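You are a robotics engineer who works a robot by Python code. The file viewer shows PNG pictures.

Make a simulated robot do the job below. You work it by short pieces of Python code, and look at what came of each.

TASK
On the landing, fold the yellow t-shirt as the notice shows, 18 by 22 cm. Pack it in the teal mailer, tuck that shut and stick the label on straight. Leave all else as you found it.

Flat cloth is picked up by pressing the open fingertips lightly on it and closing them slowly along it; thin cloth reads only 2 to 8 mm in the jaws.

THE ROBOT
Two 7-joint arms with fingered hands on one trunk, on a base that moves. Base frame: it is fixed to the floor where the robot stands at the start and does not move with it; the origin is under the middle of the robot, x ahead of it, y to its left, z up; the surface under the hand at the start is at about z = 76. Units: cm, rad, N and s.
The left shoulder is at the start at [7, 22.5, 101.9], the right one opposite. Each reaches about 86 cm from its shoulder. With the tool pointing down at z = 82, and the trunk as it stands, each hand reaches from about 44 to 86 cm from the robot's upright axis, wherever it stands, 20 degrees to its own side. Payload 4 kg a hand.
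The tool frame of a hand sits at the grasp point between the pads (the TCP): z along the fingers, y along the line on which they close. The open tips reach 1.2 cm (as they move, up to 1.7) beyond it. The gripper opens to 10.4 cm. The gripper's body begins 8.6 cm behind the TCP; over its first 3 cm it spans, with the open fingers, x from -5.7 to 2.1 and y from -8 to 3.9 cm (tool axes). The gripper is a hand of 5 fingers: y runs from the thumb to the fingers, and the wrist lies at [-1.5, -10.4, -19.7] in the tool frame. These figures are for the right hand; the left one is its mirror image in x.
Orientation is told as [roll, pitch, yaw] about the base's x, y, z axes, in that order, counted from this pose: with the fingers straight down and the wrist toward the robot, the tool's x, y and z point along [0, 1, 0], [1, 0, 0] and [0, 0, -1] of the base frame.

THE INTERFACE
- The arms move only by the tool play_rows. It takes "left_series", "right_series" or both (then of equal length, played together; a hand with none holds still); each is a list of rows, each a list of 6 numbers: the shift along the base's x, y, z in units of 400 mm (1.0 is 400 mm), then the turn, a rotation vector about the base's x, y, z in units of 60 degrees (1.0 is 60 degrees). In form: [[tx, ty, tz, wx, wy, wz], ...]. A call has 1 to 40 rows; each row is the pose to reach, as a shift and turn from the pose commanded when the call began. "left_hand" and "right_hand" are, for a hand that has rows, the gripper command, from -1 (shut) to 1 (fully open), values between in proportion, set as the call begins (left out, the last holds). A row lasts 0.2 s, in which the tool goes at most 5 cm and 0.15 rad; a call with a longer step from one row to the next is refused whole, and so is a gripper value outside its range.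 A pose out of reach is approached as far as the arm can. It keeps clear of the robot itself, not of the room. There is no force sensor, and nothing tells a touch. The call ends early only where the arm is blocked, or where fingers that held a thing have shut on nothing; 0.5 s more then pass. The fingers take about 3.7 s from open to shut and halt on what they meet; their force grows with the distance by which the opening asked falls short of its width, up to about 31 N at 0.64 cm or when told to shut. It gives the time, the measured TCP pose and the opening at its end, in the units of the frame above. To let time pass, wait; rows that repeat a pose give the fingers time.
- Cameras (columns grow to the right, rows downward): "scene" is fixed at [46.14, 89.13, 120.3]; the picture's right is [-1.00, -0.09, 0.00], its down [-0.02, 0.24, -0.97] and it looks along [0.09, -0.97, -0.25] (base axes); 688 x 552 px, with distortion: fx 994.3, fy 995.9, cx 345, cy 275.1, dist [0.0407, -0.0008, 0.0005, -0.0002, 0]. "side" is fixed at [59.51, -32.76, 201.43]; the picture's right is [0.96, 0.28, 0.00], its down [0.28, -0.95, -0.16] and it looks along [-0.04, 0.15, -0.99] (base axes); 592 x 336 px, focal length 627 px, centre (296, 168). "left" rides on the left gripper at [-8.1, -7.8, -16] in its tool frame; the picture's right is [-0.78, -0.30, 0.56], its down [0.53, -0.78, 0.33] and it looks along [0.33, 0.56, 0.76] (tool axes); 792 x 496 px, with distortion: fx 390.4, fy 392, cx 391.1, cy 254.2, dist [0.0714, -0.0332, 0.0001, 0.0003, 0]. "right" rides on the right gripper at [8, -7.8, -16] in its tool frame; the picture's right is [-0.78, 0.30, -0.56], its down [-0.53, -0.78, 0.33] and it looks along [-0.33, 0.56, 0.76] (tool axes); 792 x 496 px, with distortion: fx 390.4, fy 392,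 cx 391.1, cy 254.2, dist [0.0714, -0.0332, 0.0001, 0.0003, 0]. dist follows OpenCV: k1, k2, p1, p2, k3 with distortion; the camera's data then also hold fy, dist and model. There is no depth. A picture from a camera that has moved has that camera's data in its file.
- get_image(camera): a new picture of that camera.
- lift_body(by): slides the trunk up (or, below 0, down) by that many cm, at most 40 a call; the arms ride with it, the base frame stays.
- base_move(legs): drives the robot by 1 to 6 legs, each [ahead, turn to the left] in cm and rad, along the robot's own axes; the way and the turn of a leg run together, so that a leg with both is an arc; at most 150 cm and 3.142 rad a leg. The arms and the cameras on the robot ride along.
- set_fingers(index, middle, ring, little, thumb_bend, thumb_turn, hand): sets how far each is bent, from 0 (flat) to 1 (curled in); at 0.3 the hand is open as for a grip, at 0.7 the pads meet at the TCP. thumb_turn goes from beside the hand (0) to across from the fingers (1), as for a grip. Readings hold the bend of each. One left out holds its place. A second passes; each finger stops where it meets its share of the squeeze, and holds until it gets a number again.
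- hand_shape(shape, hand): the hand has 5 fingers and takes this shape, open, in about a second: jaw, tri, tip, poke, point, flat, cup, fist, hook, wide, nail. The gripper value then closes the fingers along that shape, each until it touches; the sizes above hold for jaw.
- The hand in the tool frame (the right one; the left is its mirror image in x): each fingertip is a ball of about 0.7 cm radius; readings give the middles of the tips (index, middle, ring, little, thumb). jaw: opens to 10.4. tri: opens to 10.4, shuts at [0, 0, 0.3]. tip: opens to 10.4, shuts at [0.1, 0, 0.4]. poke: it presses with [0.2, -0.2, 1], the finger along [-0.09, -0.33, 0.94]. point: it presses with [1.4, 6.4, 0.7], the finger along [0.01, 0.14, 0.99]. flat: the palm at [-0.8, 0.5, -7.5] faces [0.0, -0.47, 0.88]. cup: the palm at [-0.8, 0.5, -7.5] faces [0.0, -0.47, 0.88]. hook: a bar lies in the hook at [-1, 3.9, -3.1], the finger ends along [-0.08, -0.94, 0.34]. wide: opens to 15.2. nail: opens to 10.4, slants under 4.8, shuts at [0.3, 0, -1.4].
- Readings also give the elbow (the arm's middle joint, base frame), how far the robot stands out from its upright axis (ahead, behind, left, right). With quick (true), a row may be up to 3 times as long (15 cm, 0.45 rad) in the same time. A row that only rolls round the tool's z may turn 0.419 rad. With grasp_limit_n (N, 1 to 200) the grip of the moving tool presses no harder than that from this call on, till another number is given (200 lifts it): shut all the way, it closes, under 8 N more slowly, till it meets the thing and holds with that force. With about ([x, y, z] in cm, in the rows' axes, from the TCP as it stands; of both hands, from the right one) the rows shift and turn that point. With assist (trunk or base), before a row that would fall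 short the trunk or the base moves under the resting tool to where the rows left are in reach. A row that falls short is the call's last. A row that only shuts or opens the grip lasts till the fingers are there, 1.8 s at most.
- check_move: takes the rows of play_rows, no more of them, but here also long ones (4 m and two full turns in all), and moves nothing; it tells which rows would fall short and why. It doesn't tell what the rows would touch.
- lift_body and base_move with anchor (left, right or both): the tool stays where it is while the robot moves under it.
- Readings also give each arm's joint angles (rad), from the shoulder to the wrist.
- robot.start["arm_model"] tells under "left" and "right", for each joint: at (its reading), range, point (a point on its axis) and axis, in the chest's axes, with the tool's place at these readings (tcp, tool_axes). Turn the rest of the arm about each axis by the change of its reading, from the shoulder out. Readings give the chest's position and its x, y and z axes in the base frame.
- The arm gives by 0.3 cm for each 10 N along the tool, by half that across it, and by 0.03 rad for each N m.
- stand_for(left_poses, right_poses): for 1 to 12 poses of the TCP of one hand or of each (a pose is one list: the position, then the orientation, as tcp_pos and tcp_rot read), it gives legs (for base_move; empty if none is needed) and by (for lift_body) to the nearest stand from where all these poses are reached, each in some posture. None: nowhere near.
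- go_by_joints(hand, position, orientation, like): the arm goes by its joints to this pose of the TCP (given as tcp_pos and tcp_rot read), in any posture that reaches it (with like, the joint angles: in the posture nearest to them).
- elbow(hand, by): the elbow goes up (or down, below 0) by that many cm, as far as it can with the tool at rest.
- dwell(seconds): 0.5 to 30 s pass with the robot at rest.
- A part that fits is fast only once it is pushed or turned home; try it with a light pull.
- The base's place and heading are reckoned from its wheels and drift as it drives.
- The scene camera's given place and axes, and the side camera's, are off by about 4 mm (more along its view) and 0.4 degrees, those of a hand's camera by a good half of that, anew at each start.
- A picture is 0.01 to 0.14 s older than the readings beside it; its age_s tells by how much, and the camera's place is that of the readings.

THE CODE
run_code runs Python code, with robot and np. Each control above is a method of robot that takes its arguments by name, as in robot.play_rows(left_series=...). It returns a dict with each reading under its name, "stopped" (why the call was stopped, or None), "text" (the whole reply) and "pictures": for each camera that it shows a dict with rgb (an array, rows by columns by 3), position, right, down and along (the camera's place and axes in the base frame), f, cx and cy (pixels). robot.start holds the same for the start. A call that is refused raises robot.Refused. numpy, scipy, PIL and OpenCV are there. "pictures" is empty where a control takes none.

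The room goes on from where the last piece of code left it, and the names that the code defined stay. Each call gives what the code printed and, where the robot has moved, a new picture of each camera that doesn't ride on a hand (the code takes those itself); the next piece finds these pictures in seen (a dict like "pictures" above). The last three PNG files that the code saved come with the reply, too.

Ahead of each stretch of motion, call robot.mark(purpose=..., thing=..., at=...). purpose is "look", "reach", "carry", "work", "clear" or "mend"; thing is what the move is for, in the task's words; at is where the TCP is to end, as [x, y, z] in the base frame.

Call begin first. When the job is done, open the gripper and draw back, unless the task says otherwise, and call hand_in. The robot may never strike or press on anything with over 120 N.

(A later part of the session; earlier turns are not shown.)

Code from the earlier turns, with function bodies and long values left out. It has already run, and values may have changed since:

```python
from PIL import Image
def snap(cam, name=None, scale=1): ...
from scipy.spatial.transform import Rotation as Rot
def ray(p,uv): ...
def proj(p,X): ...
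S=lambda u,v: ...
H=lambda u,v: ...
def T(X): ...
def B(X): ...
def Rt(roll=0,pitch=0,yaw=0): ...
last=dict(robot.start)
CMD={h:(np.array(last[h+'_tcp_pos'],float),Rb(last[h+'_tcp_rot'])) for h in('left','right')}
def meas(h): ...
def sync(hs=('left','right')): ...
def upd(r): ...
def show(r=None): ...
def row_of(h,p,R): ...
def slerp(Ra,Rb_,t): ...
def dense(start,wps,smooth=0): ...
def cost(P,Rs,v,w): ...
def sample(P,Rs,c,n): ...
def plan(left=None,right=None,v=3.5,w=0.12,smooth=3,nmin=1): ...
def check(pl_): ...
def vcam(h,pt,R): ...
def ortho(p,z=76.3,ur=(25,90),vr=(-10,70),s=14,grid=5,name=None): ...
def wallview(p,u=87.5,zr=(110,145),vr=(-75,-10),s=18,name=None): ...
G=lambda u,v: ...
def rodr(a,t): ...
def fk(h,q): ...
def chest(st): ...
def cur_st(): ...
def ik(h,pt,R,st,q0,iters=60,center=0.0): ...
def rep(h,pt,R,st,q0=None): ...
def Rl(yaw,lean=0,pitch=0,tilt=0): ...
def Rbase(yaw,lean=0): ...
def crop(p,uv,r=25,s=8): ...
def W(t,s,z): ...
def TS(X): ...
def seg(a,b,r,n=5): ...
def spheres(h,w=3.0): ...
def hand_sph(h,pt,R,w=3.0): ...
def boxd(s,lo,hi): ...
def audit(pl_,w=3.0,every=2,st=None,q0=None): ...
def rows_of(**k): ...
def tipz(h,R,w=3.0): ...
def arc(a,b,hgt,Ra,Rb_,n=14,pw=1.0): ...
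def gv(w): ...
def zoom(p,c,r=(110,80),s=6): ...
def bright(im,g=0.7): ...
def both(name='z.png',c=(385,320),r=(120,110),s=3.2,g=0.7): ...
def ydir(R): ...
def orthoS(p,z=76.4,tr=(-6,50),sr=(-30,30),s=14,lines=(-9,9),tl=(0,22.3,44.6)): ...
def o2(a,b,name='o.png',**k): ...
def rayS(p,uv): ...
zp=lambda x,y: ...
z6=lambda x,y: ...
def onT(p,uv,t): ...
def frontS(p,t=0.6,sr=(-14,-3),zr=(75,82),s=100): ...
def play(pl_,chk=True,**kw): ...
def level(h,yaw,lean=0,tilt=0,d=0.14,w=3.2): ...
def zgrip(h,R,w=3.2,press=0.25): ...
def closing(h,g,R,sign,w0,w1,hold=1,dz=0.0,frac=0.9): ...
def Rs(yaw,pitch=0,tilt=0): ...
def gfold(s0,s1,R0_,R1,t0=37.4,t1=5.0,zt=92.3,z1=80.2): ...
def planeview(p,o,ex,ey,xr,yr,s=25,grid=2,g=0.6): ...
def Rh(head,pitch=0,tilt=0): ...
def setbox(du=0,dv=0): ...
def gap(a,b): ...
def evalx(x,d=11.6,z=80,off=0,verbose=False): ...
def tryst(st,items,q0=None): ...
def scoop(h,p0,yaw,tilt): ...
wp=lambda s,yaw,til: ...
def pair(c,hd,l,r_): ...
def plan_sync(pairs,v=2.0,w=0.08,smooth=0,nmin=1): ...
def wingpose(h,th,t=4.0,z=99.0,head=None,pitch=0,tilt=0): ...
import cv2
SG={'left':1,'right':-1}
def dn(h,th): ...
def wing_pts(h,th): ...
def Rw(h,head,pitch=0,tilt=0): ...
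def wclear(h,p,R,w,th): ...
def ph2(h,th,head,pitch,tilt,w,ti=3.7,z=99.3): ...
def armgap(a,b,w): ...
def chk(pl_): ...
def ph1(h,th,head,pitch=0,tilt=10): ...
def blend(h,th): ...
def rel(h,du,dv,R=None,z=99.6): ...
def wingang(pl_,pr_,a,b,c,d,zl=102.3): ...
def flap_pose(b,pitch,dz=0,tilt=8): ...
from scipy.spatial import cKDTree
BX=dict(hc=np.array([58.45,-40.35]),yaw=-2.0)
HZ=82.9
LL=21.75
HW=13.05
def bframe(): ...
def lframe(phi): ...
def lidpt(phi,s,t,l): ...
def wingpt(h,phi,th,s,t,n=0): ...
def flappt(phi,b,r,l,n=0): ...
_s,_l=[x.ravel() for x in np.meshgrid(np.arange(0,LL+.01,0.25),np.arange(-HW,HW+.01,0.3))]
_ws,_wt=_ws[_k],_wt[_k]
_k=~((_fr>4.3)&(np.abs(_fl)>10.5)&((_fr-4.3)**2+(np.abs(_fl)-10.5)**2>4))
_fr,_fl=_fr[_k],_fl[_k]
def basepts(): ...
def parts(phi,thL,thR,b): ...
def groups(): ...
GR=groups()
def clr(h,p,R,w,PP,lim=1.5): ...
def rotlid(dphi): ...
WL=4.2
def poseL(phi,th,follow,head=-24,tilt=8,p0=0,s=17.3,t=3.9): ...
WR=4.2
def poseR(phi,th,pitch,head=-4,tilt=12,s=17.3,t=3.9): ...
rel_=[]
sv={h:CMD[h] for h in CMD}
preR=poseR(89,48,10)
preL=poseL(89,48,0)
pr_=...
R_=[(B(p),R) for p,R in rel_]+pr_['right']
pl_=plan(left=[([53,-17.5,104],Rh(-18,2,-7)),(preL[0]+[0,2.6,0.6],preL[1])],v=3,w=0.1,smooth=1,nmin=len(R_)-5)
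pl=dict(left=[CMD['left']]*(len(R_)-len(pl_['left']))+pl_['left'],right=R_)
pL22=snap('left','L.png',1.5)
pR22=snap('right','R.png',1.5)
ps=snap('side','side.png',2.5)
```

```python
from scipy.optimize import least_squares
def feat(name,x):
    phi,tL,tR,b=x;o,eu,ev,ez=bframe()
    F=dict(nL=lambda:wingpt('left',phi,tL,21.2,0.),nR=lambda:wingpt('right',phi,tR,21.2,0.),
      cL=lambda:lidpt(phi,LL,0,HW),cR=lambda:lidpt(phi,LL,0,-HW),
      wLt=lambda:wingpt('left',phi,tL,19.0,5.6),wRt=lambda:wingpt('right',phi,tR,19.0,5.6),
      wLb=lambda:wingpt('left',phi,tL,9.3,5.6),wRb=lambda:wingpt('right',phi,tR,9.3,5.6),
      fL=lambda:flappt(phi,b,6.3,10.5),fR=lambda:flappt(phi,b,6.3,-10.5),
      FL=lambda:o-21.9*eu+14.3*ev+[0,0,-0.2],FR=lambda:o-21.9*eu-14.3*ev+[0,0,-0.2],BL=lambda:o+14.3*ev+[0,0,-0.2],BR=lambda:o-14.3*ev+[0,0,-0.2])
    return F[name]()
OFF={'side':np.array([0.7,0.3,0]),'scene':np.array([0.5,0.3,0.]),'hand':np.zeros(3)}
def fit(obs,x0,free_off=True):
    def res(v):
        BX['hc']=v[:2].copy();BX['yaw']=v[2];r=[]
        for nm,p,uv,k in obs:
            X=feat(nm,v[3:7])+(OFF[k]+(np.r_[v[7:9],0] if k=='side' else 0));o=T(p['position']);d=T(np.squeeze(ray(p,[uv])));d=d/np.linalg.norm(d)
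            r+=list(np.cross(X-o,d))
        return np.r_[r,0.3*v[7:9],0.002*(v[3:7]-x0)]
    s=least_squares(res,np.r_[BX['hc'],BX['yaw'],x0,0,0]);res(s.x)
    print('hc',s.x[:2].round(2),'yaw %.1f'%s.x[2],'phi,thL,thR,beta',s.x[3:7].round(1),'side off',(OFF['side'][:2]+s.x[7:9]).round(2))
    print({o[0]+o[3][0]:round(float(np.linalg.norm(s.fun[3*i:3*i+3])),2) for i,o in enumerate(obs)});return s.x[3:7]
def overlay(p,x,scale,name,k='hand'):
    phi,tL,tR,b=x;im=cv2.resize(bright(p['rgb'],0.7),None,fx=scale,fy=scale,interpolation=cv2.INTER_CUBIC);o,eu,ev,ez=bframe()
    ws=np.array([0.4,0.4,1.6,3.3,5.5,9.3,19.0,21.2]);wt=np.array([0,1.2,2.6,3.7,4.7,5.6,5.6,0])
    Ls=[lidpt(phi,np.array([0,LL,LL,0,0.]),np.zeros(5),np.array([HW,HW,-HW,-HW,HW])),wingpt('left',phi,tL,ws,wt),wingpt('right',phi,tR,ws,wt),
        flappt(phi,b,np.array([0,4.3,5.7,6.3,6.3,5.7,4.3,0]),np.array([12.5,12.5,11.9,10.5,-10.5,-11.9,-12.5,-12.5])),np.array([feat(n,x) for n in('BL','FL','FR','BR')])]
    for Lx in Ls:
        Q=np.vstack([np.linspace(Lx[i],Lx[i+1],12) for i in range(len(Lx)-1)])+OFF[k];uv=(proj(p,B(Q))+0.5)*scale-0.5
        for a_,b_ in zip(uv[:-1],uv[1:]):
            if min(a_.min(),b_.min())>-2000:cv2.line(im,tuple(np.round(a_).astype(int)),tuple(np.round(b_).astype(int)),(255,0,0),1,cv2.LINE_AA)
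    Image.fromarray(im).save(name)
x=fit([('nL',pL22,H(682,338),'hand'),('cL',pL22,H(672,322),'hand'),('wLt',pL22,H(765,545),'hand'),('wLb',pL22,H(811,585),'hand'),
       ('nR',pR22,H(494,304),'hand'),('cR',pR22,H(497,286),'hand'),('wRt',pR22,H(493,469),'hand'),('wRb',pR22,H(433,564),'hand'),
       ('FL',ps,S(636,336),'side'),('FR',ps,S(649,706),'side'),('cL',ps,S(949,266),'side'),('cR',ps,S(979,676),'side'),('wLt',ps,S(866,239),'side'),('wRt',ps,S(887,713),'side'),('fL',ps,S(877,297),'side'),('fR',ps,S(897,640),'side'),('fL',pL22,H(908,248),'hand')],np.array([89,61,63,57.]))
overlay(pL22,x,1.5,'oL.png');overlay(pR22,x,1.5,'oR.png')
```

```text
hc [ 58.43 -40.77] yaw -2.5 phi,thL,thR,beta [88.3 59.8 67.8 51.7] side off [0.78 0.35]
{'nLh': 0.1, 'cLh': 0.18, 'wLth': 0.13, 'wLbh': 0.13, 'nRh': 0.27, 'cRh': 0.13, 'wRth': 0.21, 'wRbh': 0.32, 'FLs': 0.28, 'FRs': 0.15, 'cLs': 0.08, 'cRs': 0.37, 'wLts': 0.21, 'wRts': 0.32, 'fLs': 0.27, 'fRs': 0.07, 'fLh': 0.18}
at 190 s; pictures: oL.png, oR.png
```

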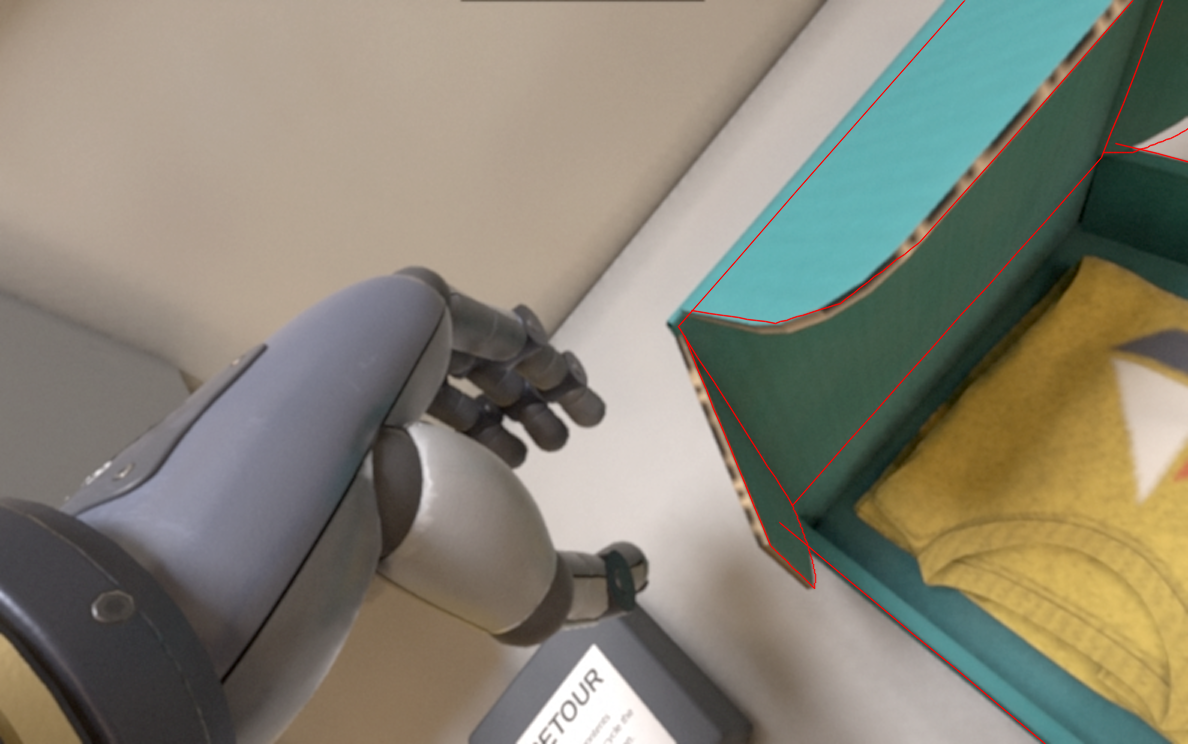

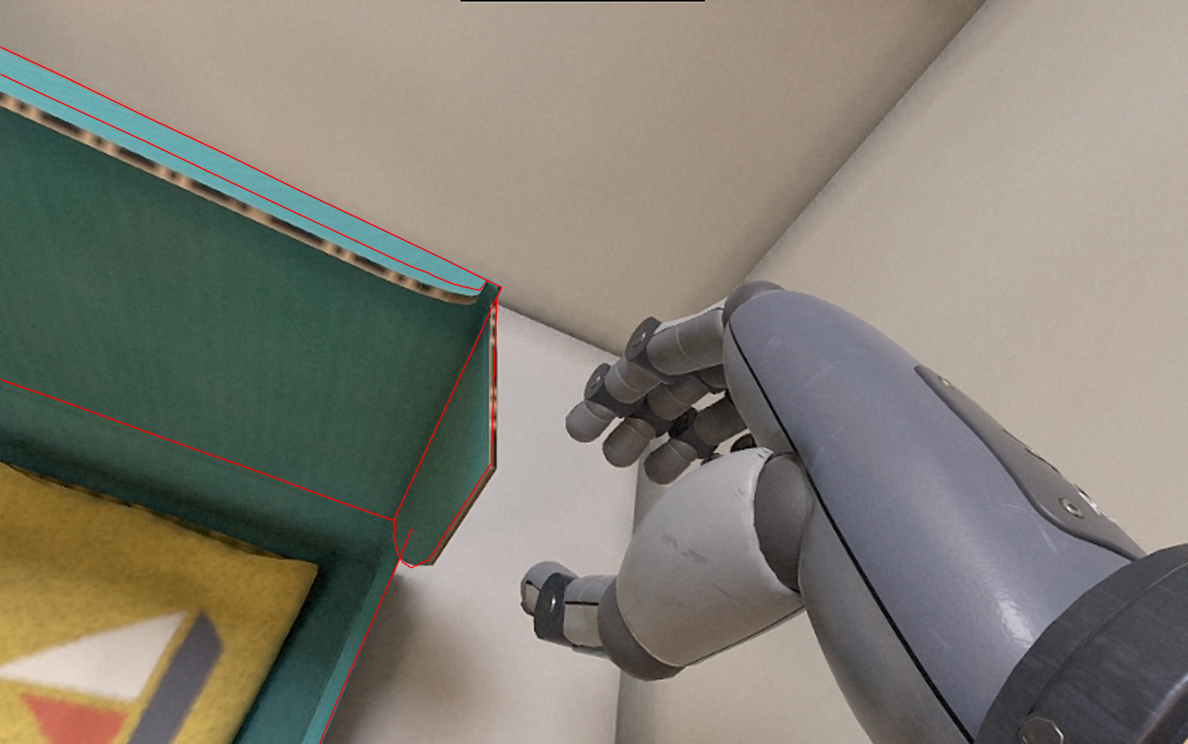

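```python
PH=88.3
a0=poseL(PH,54,0);b0=poseR(PH,58,10)
p1=plan(left=[a0],right=[(b0[0]+[0,-0.5,1.0],b0[1]),b0],v=1.4,w=0.1,smooth=1)
tl=[61,68,76,84,92,99];tr=[66,73,80,87,94,101]
p2=rows_of(left=[poseL(PH,t,0) for t in tl],right=[poseR(PH,t,10) for t in tr])
pl={h:p1[h]+p2[h] for h in p1}
n1=len(p1['left'])
for i in range(len(pl['left'])):
    PP=parts(PH,60 if i<n1 else min(95,max(60,tl[i-n1])),67 if i<n1 else min(96,max(67,tr[i-n1])),54)
    a=(T(pl['left'][i][0]),pl['left'][i][1]);b=(T(pl['right'][i][0]),pl['right'][i][1])
    print(i,'L',clr('left',*a,WL,PP,1),'| R',clr('right',*b,WR,PP,1))
robot.mark(purpose='work',thing='wings of the teal mailer',at=pl['left'][-1][0].tolist())
r=play(pl);show();print(last['left_fingertips'],last['right_fingertips'])
pL23=snap('left','L.png',1.5);pR23=snap('right','R.png',1.5);ps=snap('side','side.png',2.5)
```

```text
0 L  | R 
1 L  | R 
2 L th-wL 0.5 | R idx-wR 0.6
3 L th-wL 0.1 | R idx-wR 0.1
4 L idx-lid 0.9, idx-wL 0.9, th-wL 0.1 | R idx-wR 0.0
5 L idx-lid 0.6, idx-wL 0.9, th-wL 0.1 | R idx-wR 0.0
6 L idx-lid 0.3, th-wL 0.1 | R idx-wR 0.0
7 L idx-lid 0.2, oth-lid 0.9, oth-wL 1.0, th-wL 0.1 | R idx-wR 0.0
8 L idx-lid 0.1, oth-lid 0.8, th-wL -0.1, th-flap 0.6 | R idx-wR -0.3, body-flap 1.0
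stopped: None clock 192.4 base [1.44, 2.5, -0.124] chest z 119.13
  left T [ 57.15 -28.41 100.22] rpy [ -8.    0.1 -26.7] err [ 0.09  0.05 -0.15] w 4.25 elbow [ 50.87  10.57 125.1 ] q [ 1.77  0.31 -1.84  1.54  1.15 -1.09  1.47]
  right T [ 50.61 -54.1   99.74] rpy [ 12.7 -10.1  -6.8] err [ 0.12 -0.08 -0.08] w 4.12 elbow [  5.8  -53.53 118.9 ] q [ 1.57  0.9  -1.65  1.3   1.84 -0.67 -0.04]
[[-0.57, 2.86, 0.34], [1.13, 2.83, 0.4], [2.79, 2.87, 0.01], [4.12, 3.16, -1.17], [0.08, -3.03, 0.23]] [[0.61, 2.73, 0.38], [-1.03, 2.78, 0.4], [-2.84, 2.9, 0.04], [-4.24, 3.1, -1.12], [-0.01, -2.9, 0.32]]
at 193 s; pictures: scene, side, L.png, R.png, side.png
```

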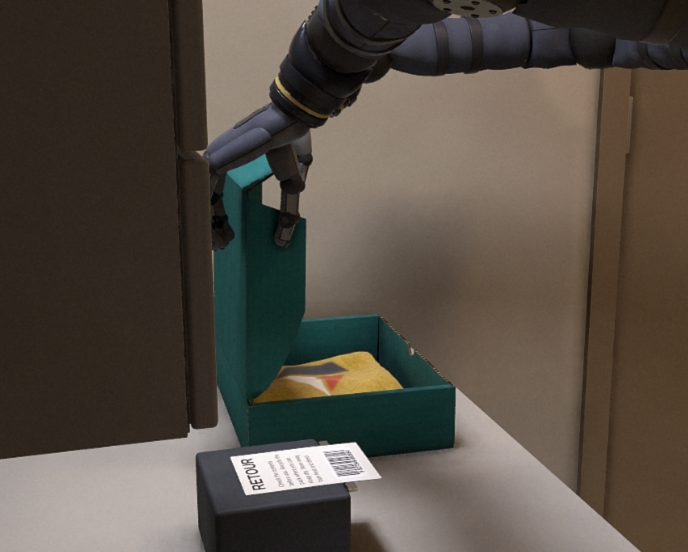

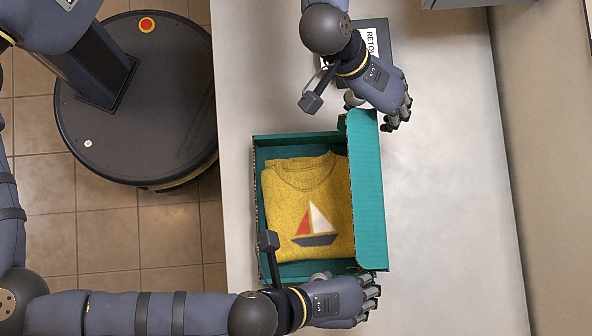

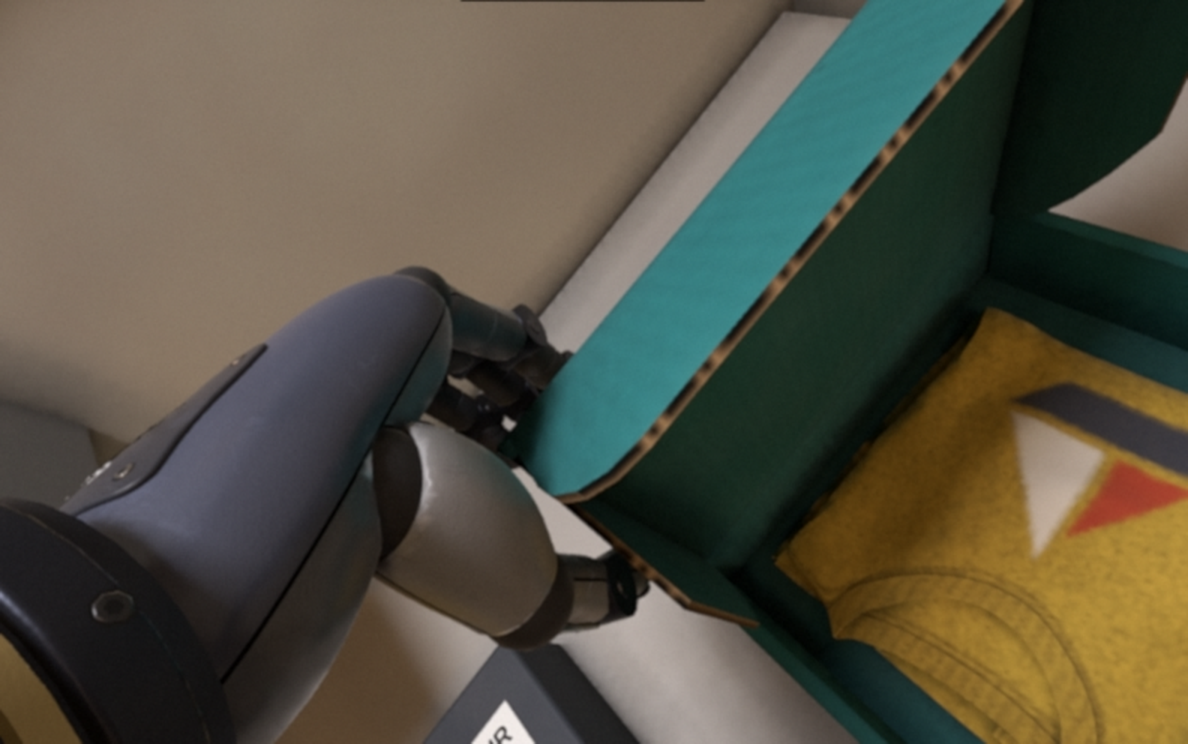

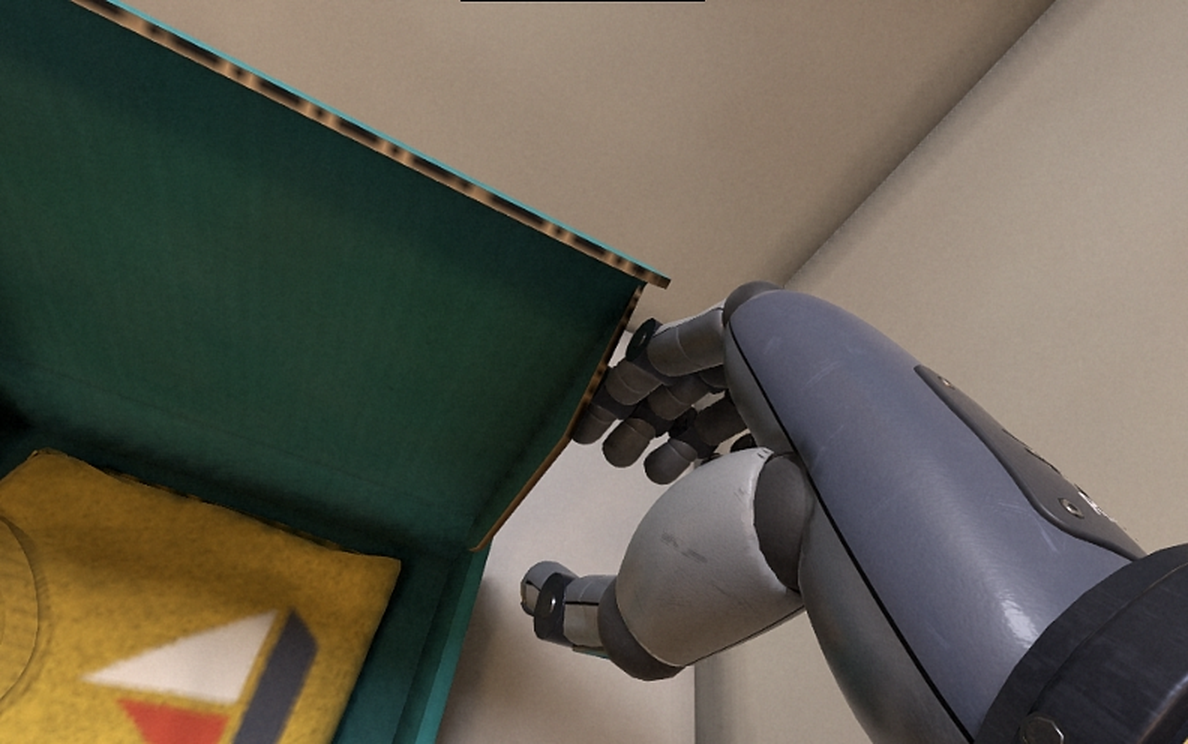

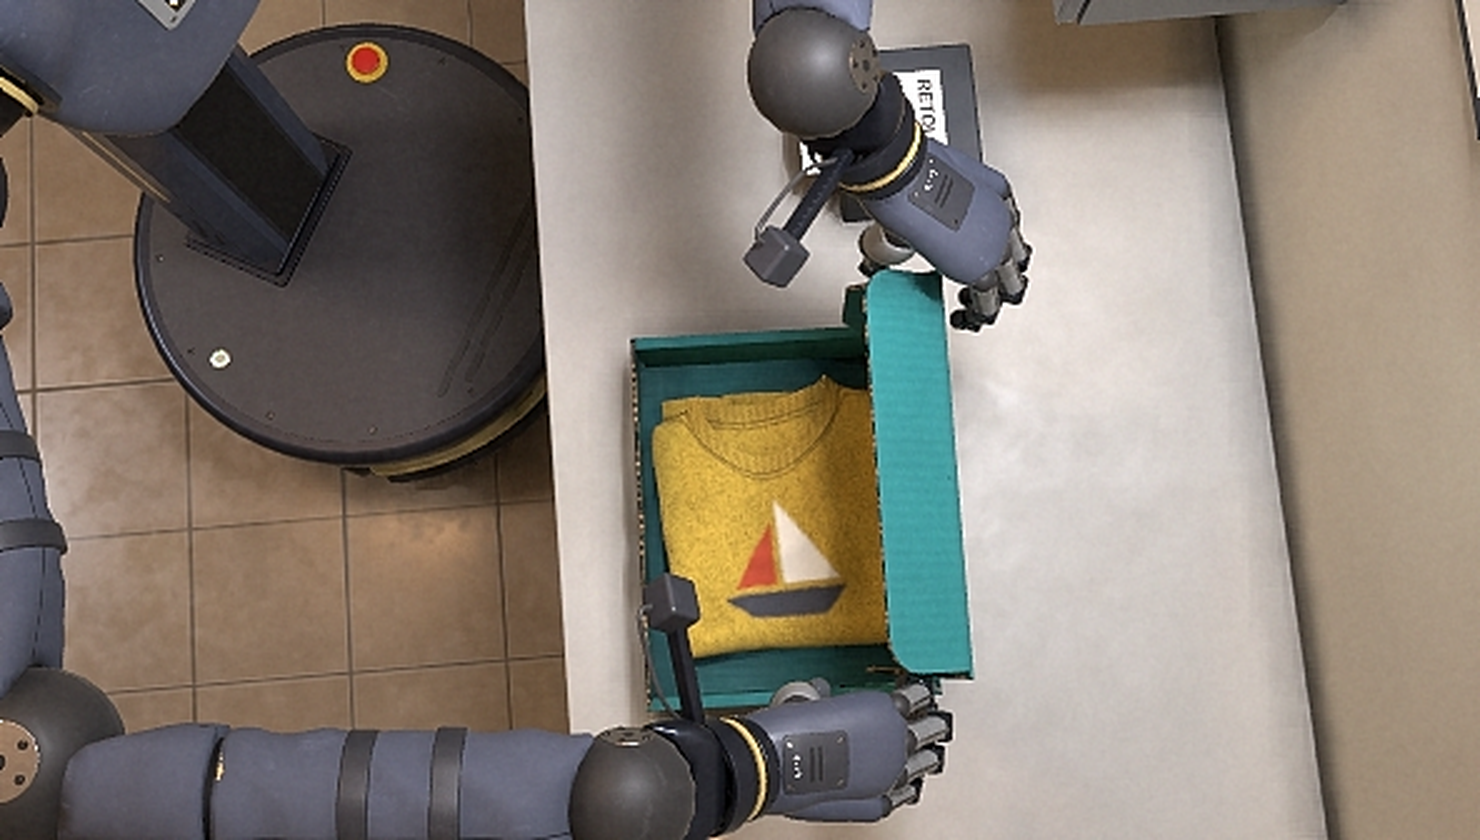

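```python
OFF['side']=np.array([0.78,0.35,0])
x=fit([('cL',pL23,H(503,447),'hand'),('wLt',pL23,H(688,606),'hand'),('wLb',pL23,H(756,624),'hand'),('wRb',pL23,H(1160,133),'hand'),
       ('wRt',pR23,H(570,434),'hand'),('wRb',pR23,H(482,547),'hand'),
       ('FL',ps,S(631,340),'side'),('FR',ps,S(648,709),'side'),('cR',ps,S(972,679),'side'),('wLt',ps,S(852,288),'side'),('wRt',ps,S(866,670),'side'),('fL',ps,S(867,303),'side'),('fR',ps,S(888,645),'side')],np.array([87,92,98,54.]))
def lidco(X,phi):
    o,es,et,ev=lframe(phi);d=np.array(X)-o;return np.c_[d@es,d@et,d@ev].round(2) if np.ndim(X)>1 else np.round([d@es,d@et,d@ev],2)
def tips(h):
    p,R=meas(h);return T(p)+T(np.array(last[h+'_fingertips'])@R.T)
print('L (s,t,l)',lidco(tips('left'),x[0]).tolist());print('R',lidco(tips('right'),x[0]).tolist())
overlay(pL23,x,1.5,'oL.png');overlay(pR23,x,1.5,'oR.png')
```

```text
hc [ 58.18 -41.05] yaw -2.0 phi,thL,thR,beta [ 87.5  92.2 100.1  51.7] side off [0.78 0.45]
{'cLh': 0.07, 'wLth': 0.04, 'wLbh': 0.05, 'wRbh': 0.22, 'wRth': 0.05, 'FLs': 0.25, 'FRs': 0.29, 'cRs': 0.4, 'wLts': 0.14, 'wRts': 0.53, 'fLs': 0.37, 'fRs': 0.06}
L (s,t,l) [[17.0, -1.61, 10.85], [16.68, -2.26, 12.39], [16.8, -3.01, 13.92], [17.74, -3.94, 15.14], [17.25, 3.47, 13.91]]
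R [[17.26, 3.57, -12.86], [16.89, 3.6, -14.46], [16.87, 3.63, -16.31], [17.72, 3.68, -17.93], [16.44, 9.17, -13.02]]
at 193 s; pictures: oL.png, oR.png
```

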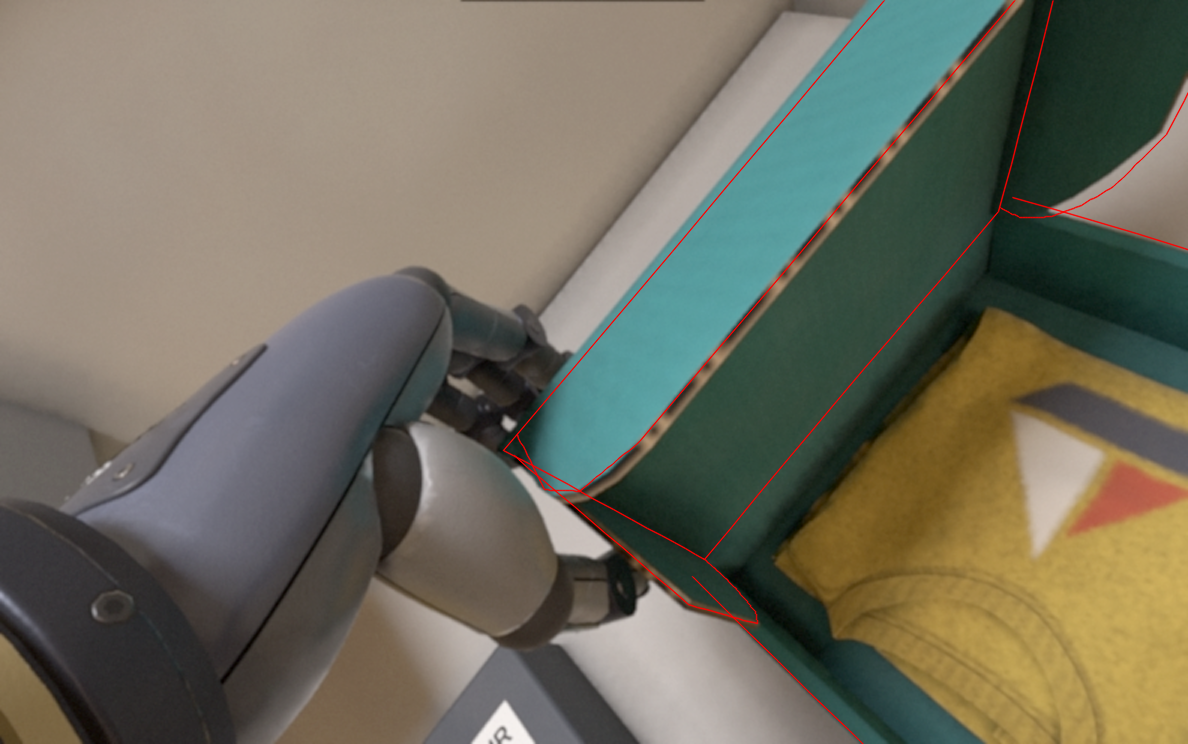

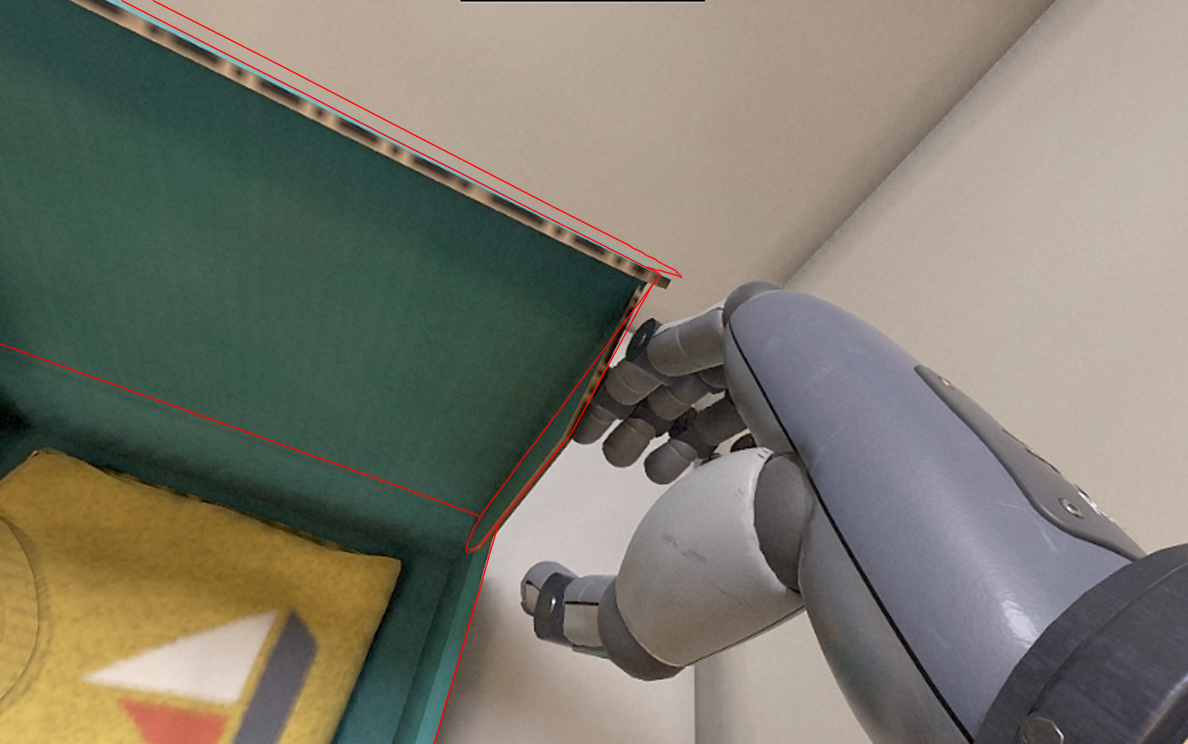

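```python
RL0,RR0=CMD['left'][1],CMD['right'][1]
cL=lidco(T(CMD['left'][0])+tipz('left',RL0,WL)[4],87.5);cR=lidco(T(CMD['right'][0])+tipz('right',RR0,WR)[0],87.5);print(cL,cR)
def hold(phi,sq):
    RL=rotlid(0.58*(87.5-phi))@RL0;RR=rotlid(0.05*(87.5-phi))@RR0
    return (lidpt(phi,cL[0],cL[1],cL[2]-sq)-tipz('left',RL,WL)[4],RL),(lidpt(phi,cR[0],cR[1],cR[2]+sq*0.6)-tipz('right',RR,WR)[0],RR)
phs=[84,79,73,66.5,60,55,50,44,38,32.5,27.5]
seq=[hold(p,min(0.2,0.08*(i+1))) for i,p in enumerate(phs)]
for p,(a,b) in zip(phs,seq):
    PP=parts(p,94,100,53);print(p,'L',a[0].round(1),clr('left',*a,WL,PP,0.8),'| R',b[0].round(1),clr('right',*b,WR,PP,0.8))
pl=rows_of(left=[a for a,b in seq],right=[b for a,b in seq]);audit(pl,w=4.2,every=1)
r=robot.check_move(**{h+'_series':[row_of(h,*x_) for x_ in s] for h,s in pl.items()});print(r['text'].split('\n')[0])
if 'every row' in r['text']:
    robot.mark(purpose='work',thing='lid of the teal mailer',at=pl['left'][-1][0].tolist())
    r=play({h:s[:6] for h,s in pl.items()},chk=False);show();print(last['left_fingertips'],last['right_fingertips'])
    pL24=snap('left','L.png',1.5);pR24=snap('right','R.png',1.5);ps=snap('side','side.png',2.5)
```

```text
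[17.34  3.42 13.68] [ 17.35   3.59 -12.77]
84 L [ 56.  -28.5 100.2] idx-lid 0.7, th-wL -0.0, th-flap 0.6 | R [ 49.5 -53.9  99.5] idx-wR -0.5, body-flap 0.4, idx-flap 0.5
79 L [ 54.5 -28.5  99.8] idx-lid 0.7, th-wL -0.1, th-flap 0.5 | R [ 48.  -53.8  99. ] idx-lid 0.7, idx-wR -0.5, body-flap 0.4, idx-flap 0.4
73 L [ 52.8 -28.5  99.2] idx-lid 0.6, th-wL -0.1, th-flap 0.5 | R [ 46.3 -53.8  98.2] idx-lid 0.3, idx-wR -0.6, body-flap 0.5, idx-flap 0.3
66.5 L [ 51.  -28.4  98.3] idx-lid 0.6, th-wL -0.1, th-flap 0.5 | R [ 44.6 -53.7  97.1] idx-lid -0.1, idx-wR -0.6, body-flap 0.7, idx-flap 0.3
60 L [ 49.4 -28.4  97.2] idx-lid 0.5, th-wL -0.1, th-flap 0.6 | R [ 43.1 -53.6  95.8] idx-lid -0.3, idx-wR -0.6, idx-flap 0.3
55 L [ 48.2 -28.3  96.3] idx-lid 0.5, th-wL -0.1, th-flap 0.6 | R [ 42.  -53.6  94.7] idx-lid -0.5, idx-wR -0.6, idx-flap 0.3
50 L [ 47.2 -28.3  95.2] idx-lid 0.4, th-wL -0.1, th-flap 0.5 | R [ 41.  -53.6  93.5] idx-lid -0.5, idx-wR -0.6, idx-flap 0.3
44 L [ 46.  -28.3  93.9] idx-lid 0.4, th-wL -0.1, th-flap 0.5 | R [ 39.9 -53.5  92. ] idx-lid -0.5, idx-wR -0.6, idx-flap 0.5
38 L [ 45.  -28.2  92.4] idx-lid 0.3, th-wL -0.1, th-flap 0.5 | R [ 39.  -53.5  90.4] idx-lid -0.4, idx-wR -0.6, idx-flap 0.8, th-flap 0.6
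32.5 L [ 44.2 -28.2  91. ] idx-lid 0.2, oth-lid 0.7, th-lid 0.8, th-wL -0.1, th-flap 0.5 | R [ 38.3 -53.5  88.8] idx-lid -0.3, idx-wR -0.6, th-flap 0.2
27.5 L [ 43.6 -28.2  89.6] idx-lid 0.1, oth-lid 0.6, th-lid 0.6, th-wL -0.1, th-flap 0.4 | R [ 37.8 -53.5  87.3] idx-lid -0.2, idx-wR -0.6, th-flap 0.1
  left {'err': 0.0, 'margin': 0.18, 'low': 87.14, 'letter': 12.19, 'disp': 12.87, 'lid': -1.7, 'front': 5.54, 'wL': 4.14, 'wR': 24.26, 'wall': 40.55}
  right {'err': 0.0, 'margin': 0.87, 'low': 85.68, 'letter': 45.12, 'disp': 38.01, 'lid': 4.48, 'front': 3.29, 'wL': 25.37, 'wR': 3.35, 'wall': 10.64}
  between arms 13.4, rows 11
every row is in reach
stopped: None clock 194.3 base [1.44, 2.5, -0.124] chest z 119.21
  left T [ 48.39 -28.41  96.36] rpy [ -0.2 -17.2 -27.6] err [ 0.16 -0.07  0.1 ] w 4.25 elbow [ 49.1    5.14 124.5 ] q [ 1.75  0.13 -1.98  1.85  0.69 -1.41  1.97]
  right T [ 42.04 -53.64  94.68] rpy [ 13.  -11.6  -6.7] err [ 0.08 -0.04 -0.04] w 4.19 elbow [ -2.79 -54.42 117.3 ] q [ 1.45  1.16 -1.66  1.59  1.78 -0.52 -0.04]
[[-0.52, 2.94, 0.35], [1.13, 2.83, 0.4], [2.79, 2.87, 0.01], [4.12, 3.16, -1.17], [-0.12, -2.85, 0.31]] [[0.59, 2.73, 0.41], [-1.03, 2.78, 0.4], [-2.84, 2.9, 0.04], [-4.24, 3.1, -1.12], [-0.01, -2.9, 0.32]]
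at 194 s; pictures: scene, side, L.png, R.png, side.png
```

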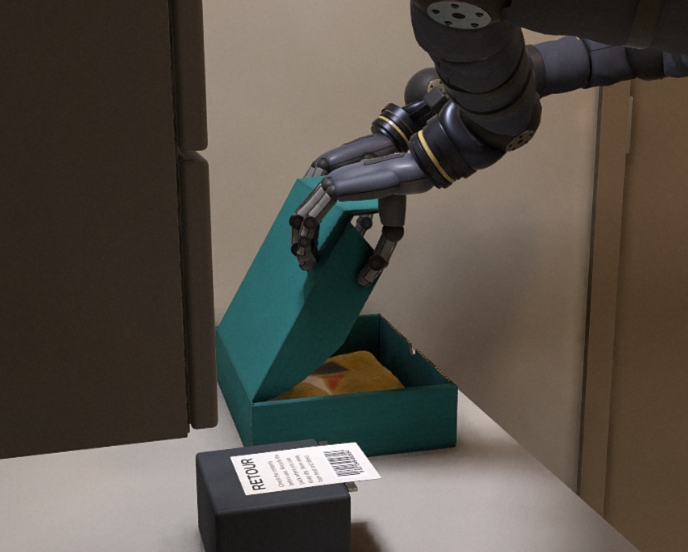

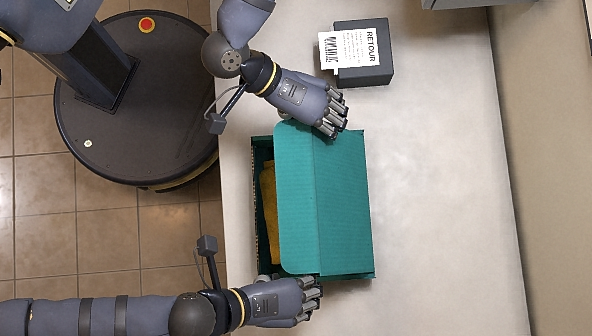

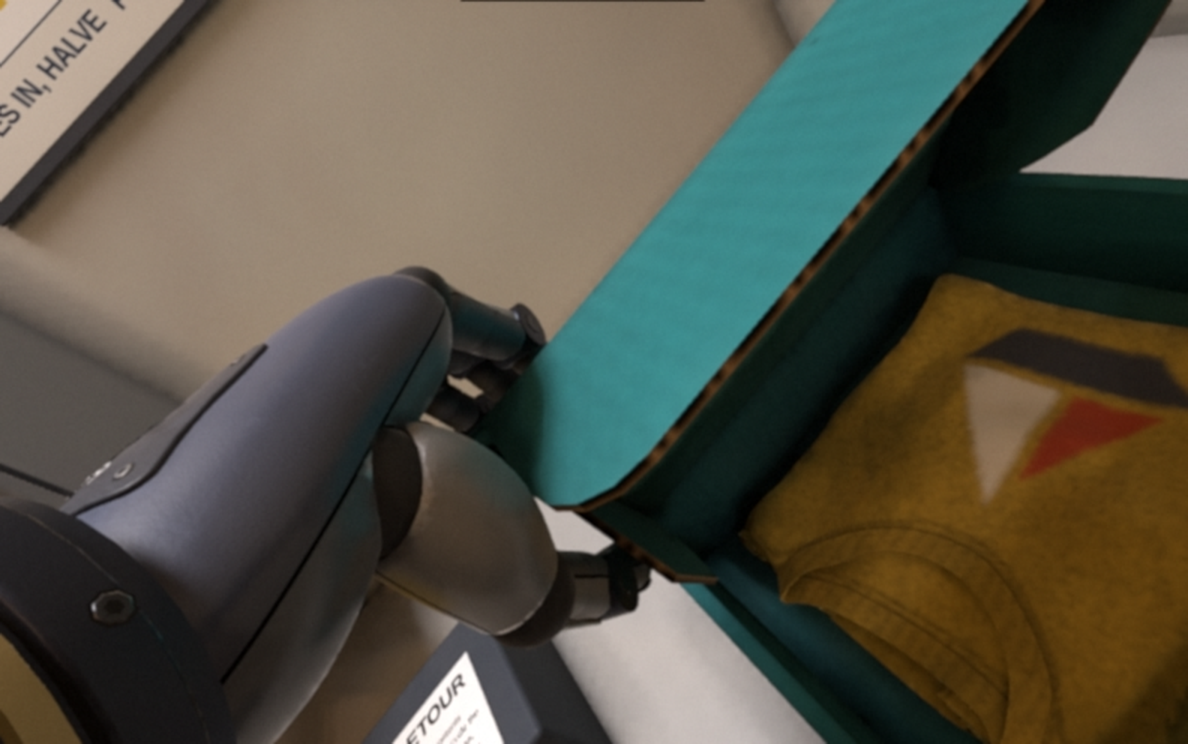

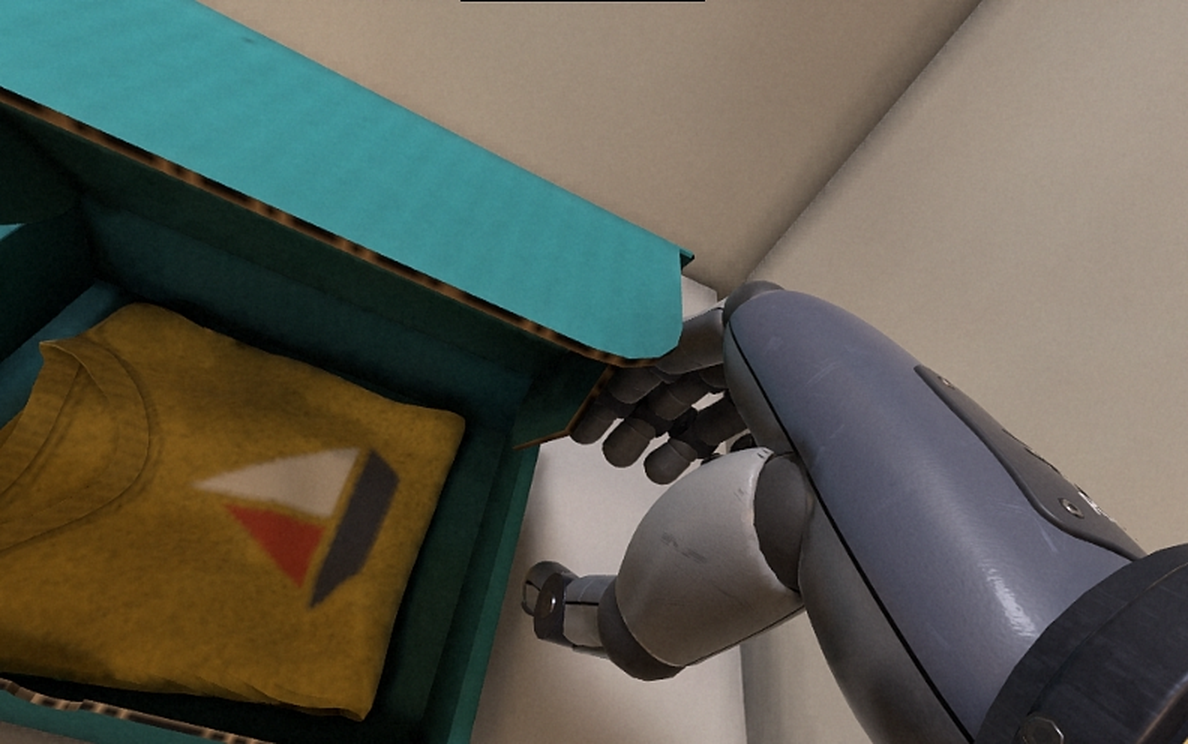

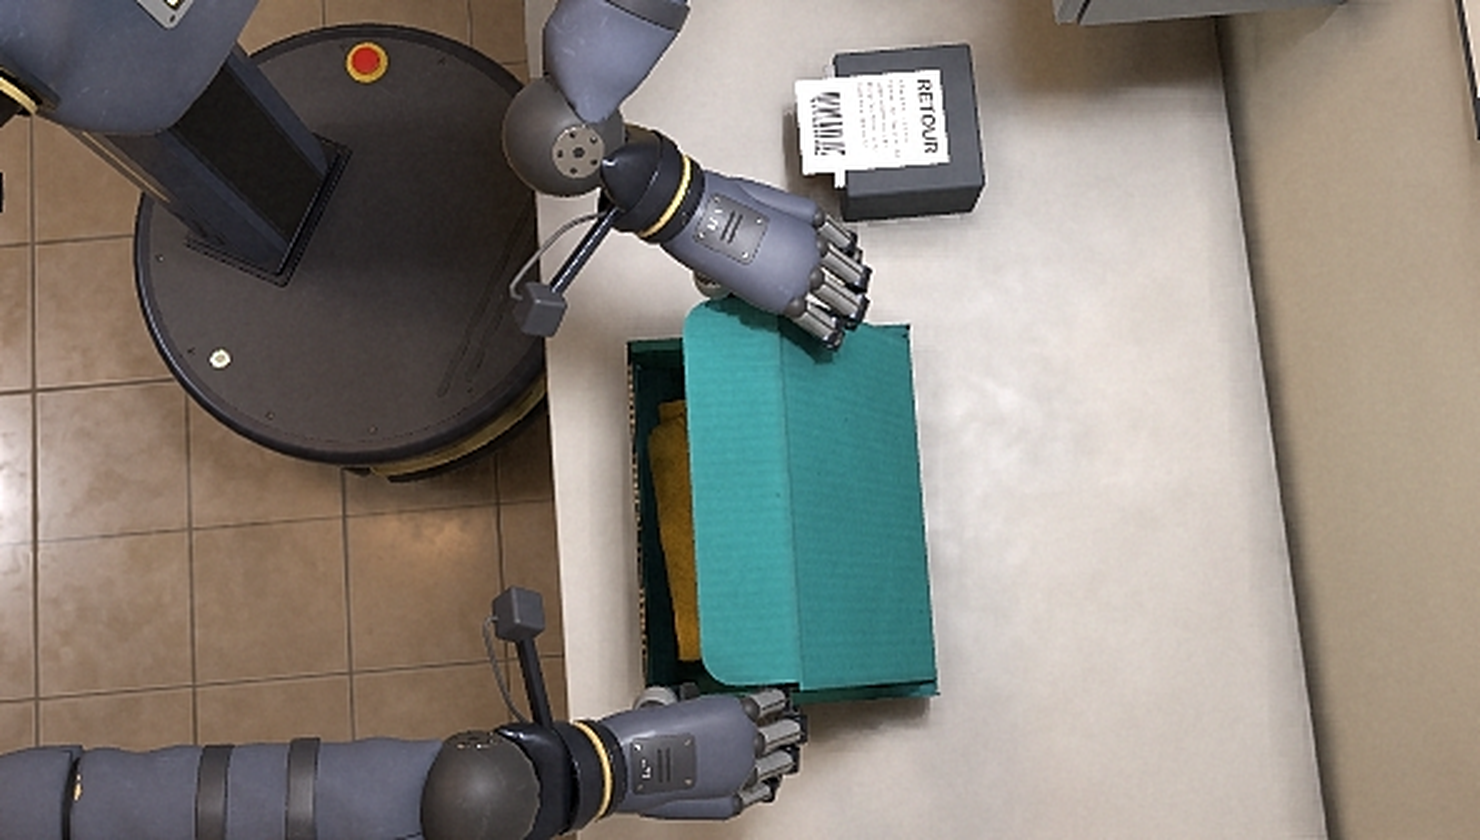

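```python
x=fit([('wLt',pL24,H(673,580),'hand'),('wLb',pL24,H(718,581),'hand'),('wRb',pL24,H(1092,125),'hand'),
       ('wRt',pR24,H(570,431),'hand'),('wRb',pR24,H(514,448),'hand'),('cR',pR24,H(692,258),'hand'),('fR',pR24,H(578,347),'hand'),
       ('FL',ps,S(627,343),'side'),('BL',ps,S(909,324),'side'),('BR',ps,S(938,694),'side'),('cR',ps,S(803,690),'side'),('fL',ps,S(683,335),'side'),('fR',ps,S(703,655),'side')],np.array([57,94,100,54.]))
print('L (s,t,l)',lidco(tips('left'),x[0]).tolist());print('R',lidco(tips('right'),x[0]).tolist())
overlay(pL24,x,1.5,'oL.png');overlay(pR24,x,1.5,'oR.png')
```

```text
hc [ 57.59 -40.53] yaw -1.1 phi,thL,thR,beta [ 60.1 101.   98.7  56.7] side off [1.16 0.05]
{'wLth': 0.1, 'wLbh': 0.05, 'wRbh': 0.22, 'wRth': 0.21, 'cRh': 0.26, 'fRh': 0.23, 'FLs': 0.19, 'BLs': 0.06, 'BRs': 0.26, 'cRs': 0.14, 'fLs': 0.31, 'fRs': 0.2}
L (s,t,l) [[15.65, -0.87, 10.18], [15.24, -1.4, 11.69], [15.24, -2.17, 13.21], [16.02, -3.24, 14.44], [16.58, 4.11, 13.01]]
R [[16.7, 4.82, -13.01], [16.42, 5.02, -14.59], [16.42, 5.08, -16.44], [17.21, 4.77, -18.06], [18.44, 10.21, -13.07]]
at 194 s; pictures: oL.png, oR.png
```

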